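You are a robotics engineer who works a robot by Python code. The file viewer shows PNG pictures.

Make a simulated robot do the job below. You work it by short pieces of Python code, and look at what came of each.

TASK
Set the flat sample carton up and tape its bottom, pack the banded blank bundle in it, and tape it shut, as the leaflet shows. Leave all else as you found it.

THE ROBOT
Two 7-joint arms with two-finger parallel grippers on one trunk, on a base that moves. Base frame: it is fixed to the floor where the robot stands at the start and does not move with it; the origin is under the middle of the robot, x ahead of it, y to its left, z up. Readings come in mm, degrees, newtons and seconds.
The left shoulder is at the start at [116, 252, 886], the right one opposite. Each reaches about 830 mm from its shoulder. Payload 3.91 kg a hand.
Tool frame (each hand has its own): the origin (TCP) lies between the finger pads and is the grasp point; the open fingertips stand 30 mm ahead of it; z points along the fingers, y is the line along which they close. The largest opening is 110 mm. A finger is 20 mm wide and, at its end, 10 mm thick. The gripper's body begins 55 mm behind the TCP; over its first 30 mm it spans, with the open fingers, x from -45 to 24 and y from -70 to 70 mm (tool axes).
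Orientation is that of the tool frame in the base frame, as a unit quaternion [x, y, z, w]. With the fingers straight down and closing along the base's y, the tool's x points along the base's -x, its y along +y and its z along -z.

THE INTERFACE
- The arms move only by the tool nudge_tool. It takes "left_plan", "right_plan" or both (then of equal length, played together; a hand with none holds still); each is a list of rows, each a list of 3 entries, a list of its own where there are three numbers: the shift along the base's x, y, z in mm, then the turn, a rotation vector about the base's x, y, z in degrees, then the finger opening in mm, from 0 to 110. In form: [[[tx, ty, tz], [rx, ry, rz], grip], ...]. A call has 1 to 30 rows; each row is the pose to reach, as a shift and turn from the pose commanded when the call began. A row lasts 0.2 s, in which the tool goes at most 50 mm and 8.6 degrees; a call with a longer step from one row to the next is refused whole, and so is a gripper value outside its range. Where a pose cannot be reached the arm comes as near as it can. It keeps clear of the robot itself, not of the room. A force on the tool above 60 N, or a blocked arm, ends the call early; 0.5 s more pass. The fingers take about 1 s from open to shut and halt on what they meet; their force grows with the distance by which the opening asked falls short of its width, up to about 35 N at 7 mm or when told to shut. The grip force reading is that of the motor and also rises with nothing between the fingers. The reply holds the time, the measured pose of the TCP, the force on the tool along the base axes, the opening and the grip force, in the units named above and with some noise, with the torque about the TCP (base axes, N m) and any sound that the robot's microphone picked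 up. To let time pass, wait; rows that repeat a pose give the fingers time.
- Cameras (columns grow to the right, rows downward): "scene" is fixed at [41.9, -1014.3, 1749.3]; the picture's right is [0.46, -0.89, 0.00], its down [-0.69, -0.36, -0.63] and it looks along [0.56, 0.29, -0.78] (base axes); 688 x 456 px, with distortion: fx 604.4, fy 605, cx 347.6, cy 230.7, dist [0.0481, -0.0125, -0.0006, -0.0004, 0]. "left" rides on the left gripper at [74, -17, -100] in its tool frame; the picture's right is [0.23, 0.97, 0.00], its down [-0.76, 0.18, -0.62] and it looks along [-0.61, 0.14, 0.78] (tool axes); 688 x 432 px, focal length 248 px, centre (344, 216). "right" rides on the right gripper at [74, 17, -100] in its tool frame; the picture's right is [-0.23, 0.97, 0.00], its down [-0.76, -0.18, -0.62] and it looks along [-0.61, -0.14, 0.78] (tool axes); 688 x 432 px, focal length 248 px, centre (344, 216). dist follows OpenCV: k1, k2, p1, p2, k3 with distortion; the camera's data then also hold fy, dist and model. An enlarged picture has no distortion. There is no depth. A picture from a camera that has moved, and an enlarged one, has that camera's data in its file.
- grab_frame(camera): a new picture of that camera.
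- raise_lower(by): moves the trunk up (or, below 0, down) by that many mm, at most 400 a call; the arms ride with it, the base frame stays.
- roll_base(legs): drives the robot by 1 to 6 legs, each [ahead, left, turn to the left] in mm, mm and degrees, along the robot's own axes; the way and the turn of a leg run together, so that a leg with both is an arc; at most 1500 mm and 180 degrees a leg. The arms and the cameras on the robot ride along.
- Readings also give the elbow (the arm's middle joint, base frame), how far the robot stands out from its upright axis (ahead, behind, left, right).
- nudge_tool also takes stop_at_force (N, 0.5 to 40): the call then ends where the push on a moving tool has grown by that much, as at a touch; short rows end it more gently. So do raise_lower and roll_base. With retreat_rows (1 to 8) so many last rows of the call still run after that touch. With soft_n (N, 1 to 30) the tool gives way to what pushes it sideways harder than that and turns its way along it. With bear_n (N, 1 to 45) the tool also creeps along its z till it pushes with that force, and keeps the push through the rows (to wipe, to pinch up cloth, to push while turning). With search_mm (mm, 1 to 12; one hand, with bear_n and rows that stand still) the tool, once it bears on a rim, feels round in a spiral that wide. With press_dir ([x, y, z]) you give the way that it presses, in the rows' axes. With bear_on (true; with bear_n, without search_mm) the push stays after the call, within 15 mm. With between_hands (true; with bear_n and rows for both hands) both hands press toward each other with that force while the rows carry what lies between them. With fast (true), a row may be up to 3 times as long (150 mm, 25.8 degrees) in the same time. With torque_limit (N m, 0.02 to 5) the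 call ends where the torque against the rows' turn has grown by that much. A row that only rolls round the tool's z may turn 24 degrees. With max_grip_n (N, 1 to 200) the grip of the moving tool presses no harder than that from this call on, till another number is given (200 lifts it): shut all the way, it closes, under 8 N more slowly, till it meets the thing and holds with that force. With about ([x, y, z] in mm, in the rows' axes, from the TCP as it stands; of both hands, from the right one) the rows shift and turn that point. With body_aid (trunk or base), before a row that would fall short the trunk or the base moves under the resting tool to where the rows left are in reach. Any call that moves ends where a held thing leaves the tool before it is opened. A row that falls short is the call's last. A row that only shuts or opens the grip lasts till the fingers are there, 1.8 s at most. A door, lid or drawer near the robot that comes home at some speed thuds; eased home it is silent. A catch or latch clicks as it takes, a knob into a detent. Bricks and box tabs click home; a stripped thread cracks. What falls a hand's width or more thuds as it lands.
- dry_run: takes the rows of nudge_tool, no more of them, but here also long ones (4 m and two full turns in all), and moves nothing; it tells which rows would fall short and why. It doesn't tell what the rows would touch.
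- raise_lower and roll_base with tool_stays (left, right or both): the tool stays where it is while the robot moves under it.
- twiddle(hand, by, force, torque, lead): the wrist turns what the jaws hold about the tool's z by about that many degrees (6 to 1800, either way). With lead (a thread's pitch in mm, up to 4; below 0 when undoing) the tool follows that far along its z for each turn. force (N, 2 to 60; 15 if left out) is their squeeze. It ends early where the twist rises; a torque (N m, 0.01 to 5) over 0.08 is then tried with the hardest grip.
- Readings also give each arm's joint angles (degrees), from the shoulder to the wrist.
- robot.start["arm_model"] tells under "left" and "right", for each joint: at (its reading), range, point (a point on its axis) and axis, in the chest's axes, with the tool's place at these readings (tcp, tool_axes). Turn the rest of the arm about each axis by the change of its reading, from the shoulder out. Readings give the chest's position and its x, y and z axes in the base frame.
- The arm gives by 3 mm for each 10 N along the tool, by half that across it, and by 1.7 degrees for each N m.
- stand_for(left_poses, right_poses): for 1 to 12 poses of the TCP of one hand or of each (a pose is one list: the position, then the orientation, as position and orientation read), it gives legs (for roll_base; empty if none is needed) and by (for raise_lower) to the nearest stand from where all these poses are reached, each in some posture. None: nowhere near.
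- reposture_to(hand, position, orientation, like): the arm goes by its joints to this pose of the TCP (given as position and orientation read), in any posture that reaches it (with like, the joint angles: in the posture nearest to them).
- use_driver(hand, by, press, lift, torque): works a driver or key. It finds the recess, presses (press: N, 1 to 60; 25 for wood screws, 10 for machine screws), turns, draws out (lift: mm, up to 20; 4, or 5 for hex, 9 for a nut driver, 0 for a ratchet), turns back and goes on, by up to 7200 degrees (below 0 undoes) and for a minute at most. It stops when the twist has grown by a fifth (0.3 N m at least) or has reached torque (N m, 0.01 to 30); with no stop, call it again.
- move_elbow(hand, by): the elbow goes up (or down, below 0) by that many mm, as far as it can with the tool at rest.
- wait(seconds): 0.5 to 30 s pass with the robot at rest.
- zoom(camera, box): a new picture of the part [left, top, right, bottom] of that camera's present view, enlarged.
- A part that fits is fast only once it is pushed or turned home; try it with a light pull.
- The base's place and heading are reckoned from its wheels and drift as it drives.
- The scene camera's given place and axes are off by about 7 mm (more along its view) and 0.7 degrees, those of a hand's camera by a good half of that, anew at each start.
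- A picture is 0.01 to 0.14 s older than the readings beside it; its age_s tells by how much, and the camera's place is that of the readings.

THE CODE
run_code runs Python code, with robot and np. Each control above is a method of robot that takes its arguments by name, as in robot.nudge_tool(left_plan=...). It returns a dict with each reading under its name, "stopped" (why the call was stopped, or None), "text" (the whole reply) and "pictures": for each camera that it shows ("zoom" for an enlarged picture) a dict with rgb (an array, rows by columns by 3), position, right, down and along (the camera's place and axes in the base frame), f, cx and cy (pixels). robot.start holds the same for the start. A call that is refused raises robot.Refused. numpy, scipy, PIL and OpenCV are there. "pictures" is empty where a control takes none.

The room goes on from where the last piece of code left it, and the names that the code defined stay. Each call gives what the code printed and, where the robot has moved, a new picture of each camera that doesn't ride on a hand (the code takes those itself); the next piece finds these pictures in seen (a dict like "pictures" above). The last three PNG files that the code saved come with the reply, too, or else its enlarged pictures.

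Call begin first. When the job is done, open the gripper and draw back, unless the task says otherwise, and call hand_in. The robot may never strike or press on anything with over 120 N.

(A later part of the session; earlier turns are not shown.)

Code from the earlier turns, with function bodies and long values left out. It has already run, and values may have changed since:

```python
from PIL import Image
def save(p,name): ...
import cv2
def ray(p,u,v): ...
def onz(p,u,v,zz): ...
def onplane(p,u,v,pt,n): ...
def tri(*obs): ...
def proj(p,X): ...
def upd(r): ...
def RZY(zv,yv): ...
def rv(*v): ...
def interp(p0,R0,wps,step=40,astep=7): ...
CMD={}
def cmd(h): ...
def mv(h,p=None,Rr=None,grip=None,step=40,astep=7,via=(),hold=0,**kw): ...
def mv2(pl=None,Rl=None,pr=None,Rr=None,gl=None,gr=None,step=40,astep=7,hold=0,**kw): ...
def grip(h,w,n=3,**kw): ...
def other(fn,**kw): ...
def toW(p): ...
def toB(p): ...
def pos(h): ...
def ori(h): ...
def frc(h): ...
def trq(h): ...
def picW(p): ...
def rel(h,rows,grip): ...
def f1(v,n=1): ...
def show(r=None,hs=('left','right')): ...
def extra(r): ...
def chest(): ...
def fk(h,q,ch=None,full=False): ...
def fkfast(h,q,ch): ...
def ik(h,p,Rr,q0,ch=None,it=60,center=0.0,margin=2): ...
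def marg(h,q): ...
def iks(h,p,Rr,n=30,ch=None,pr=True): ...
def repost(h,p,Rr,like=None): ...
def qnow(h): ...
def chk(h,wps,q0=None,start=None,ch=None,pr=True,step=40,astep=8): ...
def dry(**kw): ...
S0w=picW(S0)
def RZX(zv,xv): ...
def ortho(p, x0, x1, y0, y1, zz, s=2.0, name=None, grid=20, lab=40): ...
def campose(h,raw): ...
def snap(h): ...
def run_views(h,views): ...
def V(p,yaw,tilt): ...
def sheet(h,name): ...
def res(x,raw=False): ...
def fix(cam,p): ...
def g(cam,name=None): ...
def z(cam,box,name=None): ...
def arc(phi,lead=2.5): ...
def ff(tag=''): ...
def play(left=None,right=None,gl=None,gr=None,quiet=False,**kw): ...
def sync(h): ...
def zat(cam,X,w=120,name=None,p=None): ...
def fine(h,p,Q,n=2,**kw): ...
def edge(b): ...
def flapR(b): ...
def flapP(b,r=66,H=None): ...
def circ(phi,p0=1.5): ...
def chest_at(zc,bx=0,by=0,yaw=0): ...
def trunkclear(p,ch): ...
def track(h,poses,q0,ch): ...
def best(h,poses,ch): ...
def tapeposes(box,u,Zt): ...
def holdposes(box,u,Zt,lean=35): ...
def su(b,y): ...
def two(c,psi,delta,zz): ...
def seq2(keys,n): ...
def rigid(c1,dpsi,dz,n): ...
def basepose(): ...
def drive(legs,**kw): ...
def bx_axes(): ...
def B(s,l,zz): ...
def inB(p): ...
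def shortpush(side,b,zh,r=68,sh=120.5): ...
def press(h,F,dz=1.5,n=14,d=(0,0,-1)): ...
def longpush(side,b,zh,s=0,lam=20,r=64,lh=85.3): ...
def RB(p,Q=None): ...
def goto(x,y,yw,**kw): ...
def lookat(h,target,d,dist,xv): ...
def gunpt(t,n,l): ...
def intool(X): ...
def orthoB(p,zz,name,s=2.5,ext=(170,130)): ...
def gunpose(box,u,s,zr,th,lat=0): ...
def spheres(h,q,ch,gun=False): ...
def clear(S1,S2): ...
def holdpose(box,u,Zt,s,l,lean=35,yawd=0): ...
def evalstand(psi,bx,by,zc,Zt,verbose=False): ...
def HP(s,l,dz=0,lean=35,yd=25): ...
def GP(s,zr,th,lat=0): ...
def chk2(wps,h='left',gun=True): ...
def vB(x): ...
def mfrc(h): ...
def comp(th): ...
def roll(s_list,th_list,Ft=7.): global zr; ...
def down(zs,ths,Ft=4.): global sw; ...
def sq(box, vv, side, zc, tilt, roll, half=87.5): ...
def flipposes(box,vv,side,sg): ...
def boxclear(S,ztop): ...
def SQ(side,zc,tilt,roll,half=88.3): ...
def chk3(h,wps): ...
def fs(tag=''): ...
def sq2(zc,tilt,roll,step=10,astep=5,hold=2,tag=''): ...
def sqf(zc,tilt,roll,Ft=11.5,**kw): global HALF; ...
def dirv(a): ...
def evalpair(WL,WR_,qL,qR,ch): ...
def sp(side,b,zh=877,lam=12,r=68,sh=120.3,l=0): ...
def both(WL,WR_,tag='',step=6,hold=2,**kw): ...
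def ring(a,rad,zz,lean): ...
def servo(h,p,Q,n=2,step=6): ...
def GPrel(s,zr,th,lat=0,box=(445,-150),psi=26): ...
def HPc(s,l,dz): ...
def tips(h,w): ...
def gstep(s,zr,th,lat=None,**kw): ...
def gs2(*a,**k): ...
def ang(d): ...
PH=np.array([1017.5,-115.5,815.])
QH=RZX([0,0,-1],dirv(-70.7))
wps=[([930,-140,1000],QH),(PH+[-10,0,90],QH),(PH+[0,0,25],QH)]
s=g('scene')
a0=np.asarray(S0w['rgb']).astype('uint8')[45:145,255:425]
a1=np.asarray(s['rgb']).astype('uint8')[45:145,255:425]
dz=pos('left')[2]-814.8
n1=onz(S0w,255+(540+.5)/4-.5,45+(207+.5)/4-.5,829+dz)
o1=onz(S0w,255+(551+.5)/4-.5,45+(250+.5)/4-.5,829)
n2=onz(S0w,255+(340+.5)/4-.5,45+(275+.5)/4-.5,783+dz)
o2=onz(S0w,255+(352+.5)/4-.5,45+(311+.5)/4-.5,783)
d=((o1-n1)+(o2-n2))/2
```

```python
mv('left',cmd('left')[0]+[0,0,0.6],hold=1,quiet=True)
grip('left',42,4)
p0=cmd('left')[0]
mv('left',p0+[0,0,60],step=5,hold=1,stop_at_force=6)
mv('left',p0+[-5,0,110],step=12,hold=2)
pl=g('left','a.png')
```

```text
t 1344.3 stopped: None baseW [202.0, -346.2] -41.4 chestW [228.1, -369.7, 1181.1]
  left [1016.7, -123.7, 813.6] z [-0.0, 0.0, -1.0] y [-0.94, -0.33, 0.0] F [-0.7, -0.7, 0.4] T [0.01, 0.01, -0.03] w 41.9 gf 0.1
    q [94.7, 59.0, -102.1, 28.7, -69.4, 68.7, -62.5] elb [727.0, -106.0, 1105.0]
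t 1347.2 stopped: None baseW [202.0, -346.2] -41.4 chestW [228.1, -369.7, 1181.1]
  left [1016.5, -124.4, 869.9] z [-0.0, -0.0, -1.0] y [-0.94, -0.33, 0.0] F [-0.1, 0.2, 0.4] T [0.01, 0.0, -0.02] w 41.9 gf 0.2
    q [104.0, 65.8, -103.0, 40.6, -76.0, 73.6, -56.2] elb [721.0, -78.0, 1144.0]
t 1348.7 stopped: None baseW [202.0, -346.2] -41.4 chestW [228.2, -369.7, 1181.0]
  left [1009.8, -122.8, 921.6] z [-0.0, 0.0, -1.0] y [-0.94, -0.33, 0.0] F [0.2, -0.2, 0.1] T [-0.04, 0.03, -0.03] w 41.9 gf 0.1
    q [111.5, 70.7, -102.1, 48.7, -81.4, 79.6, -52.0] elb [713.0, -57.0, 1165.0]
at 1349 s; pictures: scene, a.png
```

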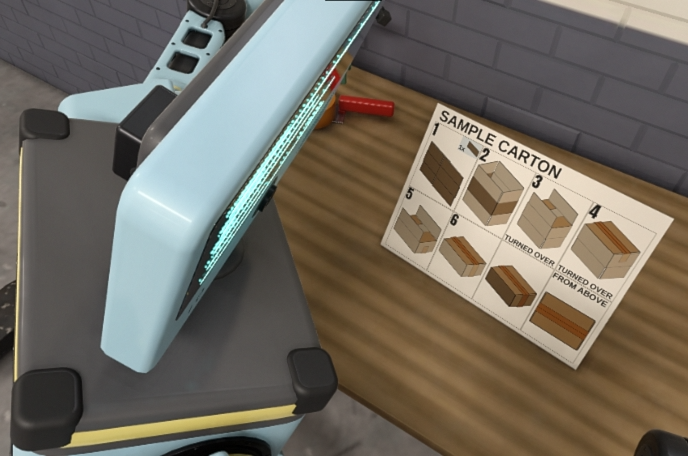

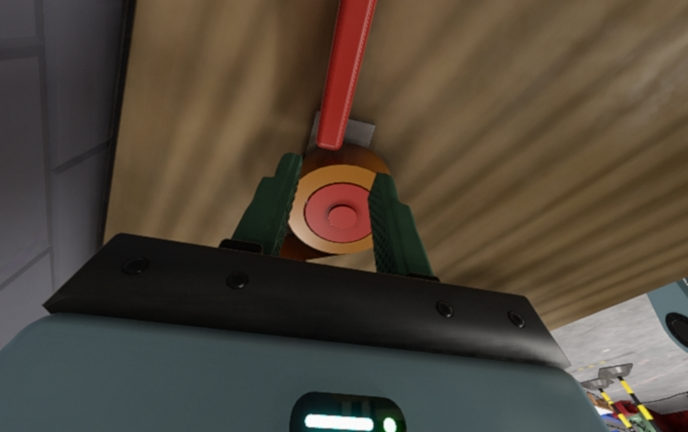

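```python
mv('left',[780,-260,1100],QH,via=[([930,-140,1030],QH)],step=30,hold=1,quiet=True)
mv2(pl=RB([450,270,1100])[0],Rl=RB([0,0,0],RZX([0,0,-1],dirv(-45)))[1],gl=110,gr=110,step=30,hold=2,quiet=True)
print(pos('left'),qnow('left'))
goto(40,-300,-41.4)
goto(40,-300,0)
goto(30,120,0)
s=g('scene')
a0=np.asarray(S0w['rgb']).astype('uint8')[45:145,255:425];a1=np.asarray(s['rgb']).astype('uint8')[45:145,255:425]
Image.fromarray(np.vstack([cv2.resize(x,None,fx=4,fy=4,interpolation=cv2.INTER_CUBIC) for x in (a0,a1)])).save('a.png')
Image.fromarray(np.asarray(S0w['rgb']).astype('uint8')).save('b.png')
```

```text
[ 719.  -440.6 1099.9] [123.3  54.7 -84.4 110.5 -78.7 101.3  12.1]
t 1355.6 stopped: None baseW [39.6, -299.5] -41.6 chestW [61.6, -322.0, 1186.3]
  left [554.9, -396.1, 1099.4] z [-0.0, 0.0, -1.0] y [-1.0, -0.06, 0.0] F [-0.1, 0.3, -0.8] T [0.01, 0.0, 0.0] w 109.9 gf 0.1
    q [123.3, 54.8, -84.4, 110.6, -78.7, 101.3, 12.1] elb [570.0, -95.0, 1221.0]
  right [115.1, -812.9, 1097.4] z [-0.0, -0.0, -1.0] y [-0.93, 0.37, 0.0] F [-0.4, 0.1, 0.4] T [0.0, -0.01, 0.03] w 110.0 gf 0.1
    q [123.3, 68.9, -82.4, 120.1, 102.6, -103.5, -56.6] elb [-180.0, -845.0, 1211.0]
t 1358.0 stopped: None baseW [39.1, -300.8] 0.6 chestW [69.7, -300.2, 1187.5]
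  left [485.0, -25.2, 1099.4] z [-0.0, -0.0, -1.0] y [-0.7, -0.71, 0.0] F [1.1, 0.8, 0.0] T [-0.02, -0.03, -0.04] w 109.9 gf 0.1
    q [123.2, 54.8, -84.4, 110.6, -78.7, 101.2, 12.1] elb [294.0, 207.0, 1222.0]
  right [440.3, -629.6, 1099.2] z [0.0, -0.0, -1.0] y [-0.94, -0.34, -0.0] F [-0.5, -0.9, 0.7] T [0.04, 0.0, 0.01] w 110.0 gf 0.1
    q [123.3, 68.9, -82.4, 120.1, 102.6, -103.5, -56.6] elb [237.0, -849.0, 1211.0]
t 1362.0 stopped: None baseW [34.2, 120.5] 0.3 chestW [65.1, 119.8, 1186.3]
  left [480.1, 392.8, 1098.8] z [-0.0, -0.0, -1.0] y [-0.7, -0.71, 0.0] F [-0.5, 0.1, -1.1] T [-0.02, 0.01, -0.01] w 109.9 gf 0.1
    q [123.2, 54.8, -84.4, 110.6, -78.7, 101.2, 12.1] elb [294.0, 626.0, 1224.0]
  right [430.8, -210.3, 1098.7] z [0.0, -0.0, -1.0] y [-0.94, -0.34, -0.0] F [0.4, -0.7, -0.3] T [0.03, 0.01, -0.02] w 110.0 gf 0.1
    q [123.3, 68.9, -82.4, 120.1, 102.6, -103.5, -56.6] elb [232.0, -431.0, 1211.0]
at 1362 s; pictures: scene, a.png, b.png
```

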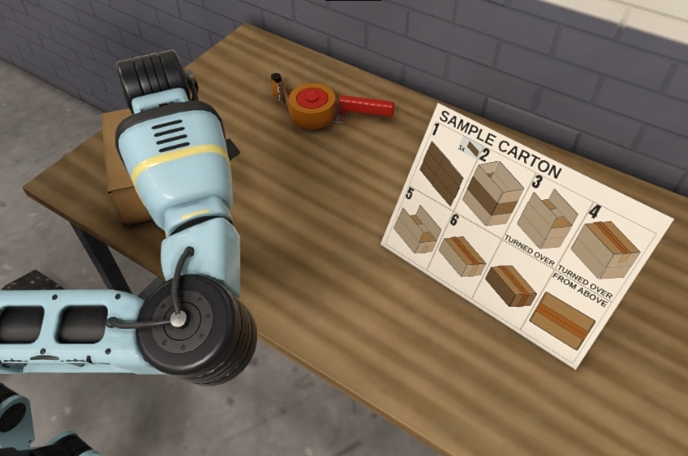

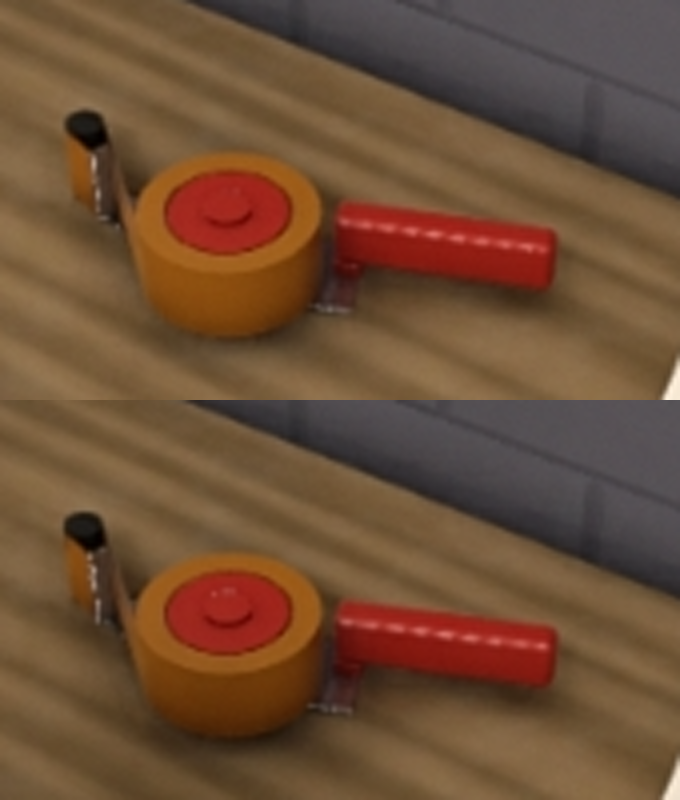

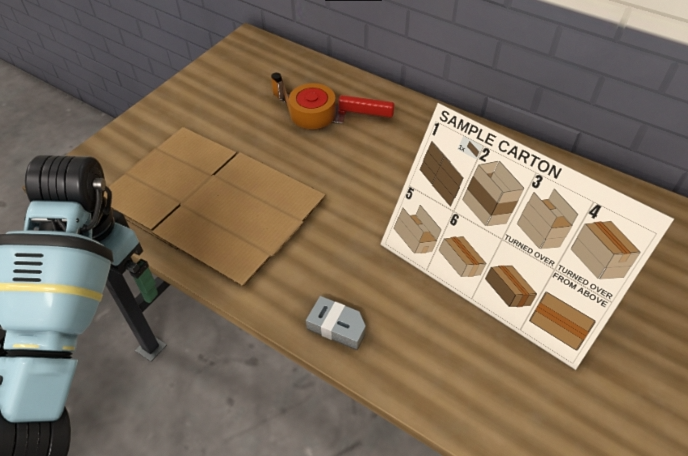

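```python
CMD.clear()
mv('right',*RB([330,-480,1050],RZX([0,0,-1],dirv(-100))),step=30,hold=1)
robot.wait(seconds=20)
s=z('scene',[70,85,270,240],'a.png')
```

```text
t 1363.8 stopped: None baseW [34.2, 120.3] 0.3 chestW [66.1, 117.8, 1187.5]
  right [366.8, -359.5, 1050.1] z [-0.0, 0.0, -1.0] y [-0.99, 0.17, 0.0] F [-0.6, -1.1, 1.0] T [0.02, 0.0, 0.02] w 110.0 gf 0.0
    q [116.2, 95.6, -82.3, 121.3, 95.9, -100.3, -53.6] elb [86.0, -465.0, 1182.0]
at 1384 s; pictures: scene, a.png
```

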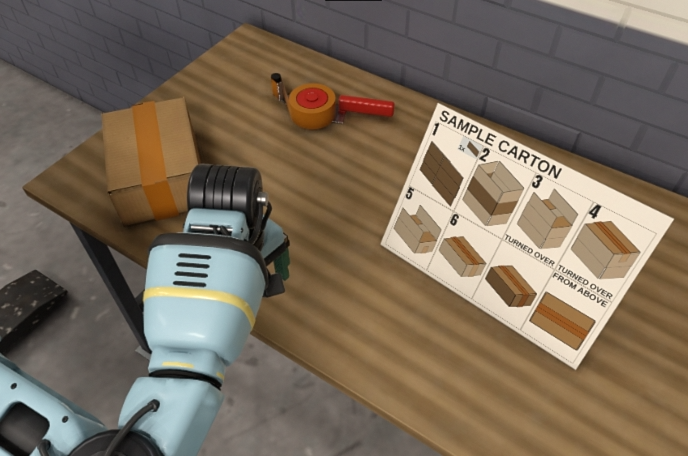

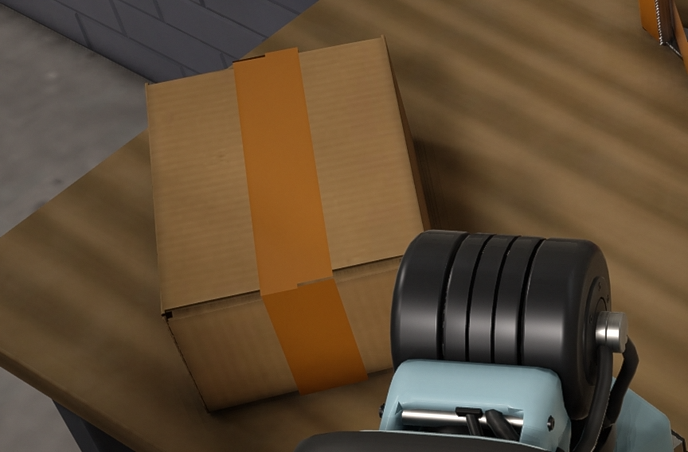

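Request:
hand_in()

```text
Handed in.
```

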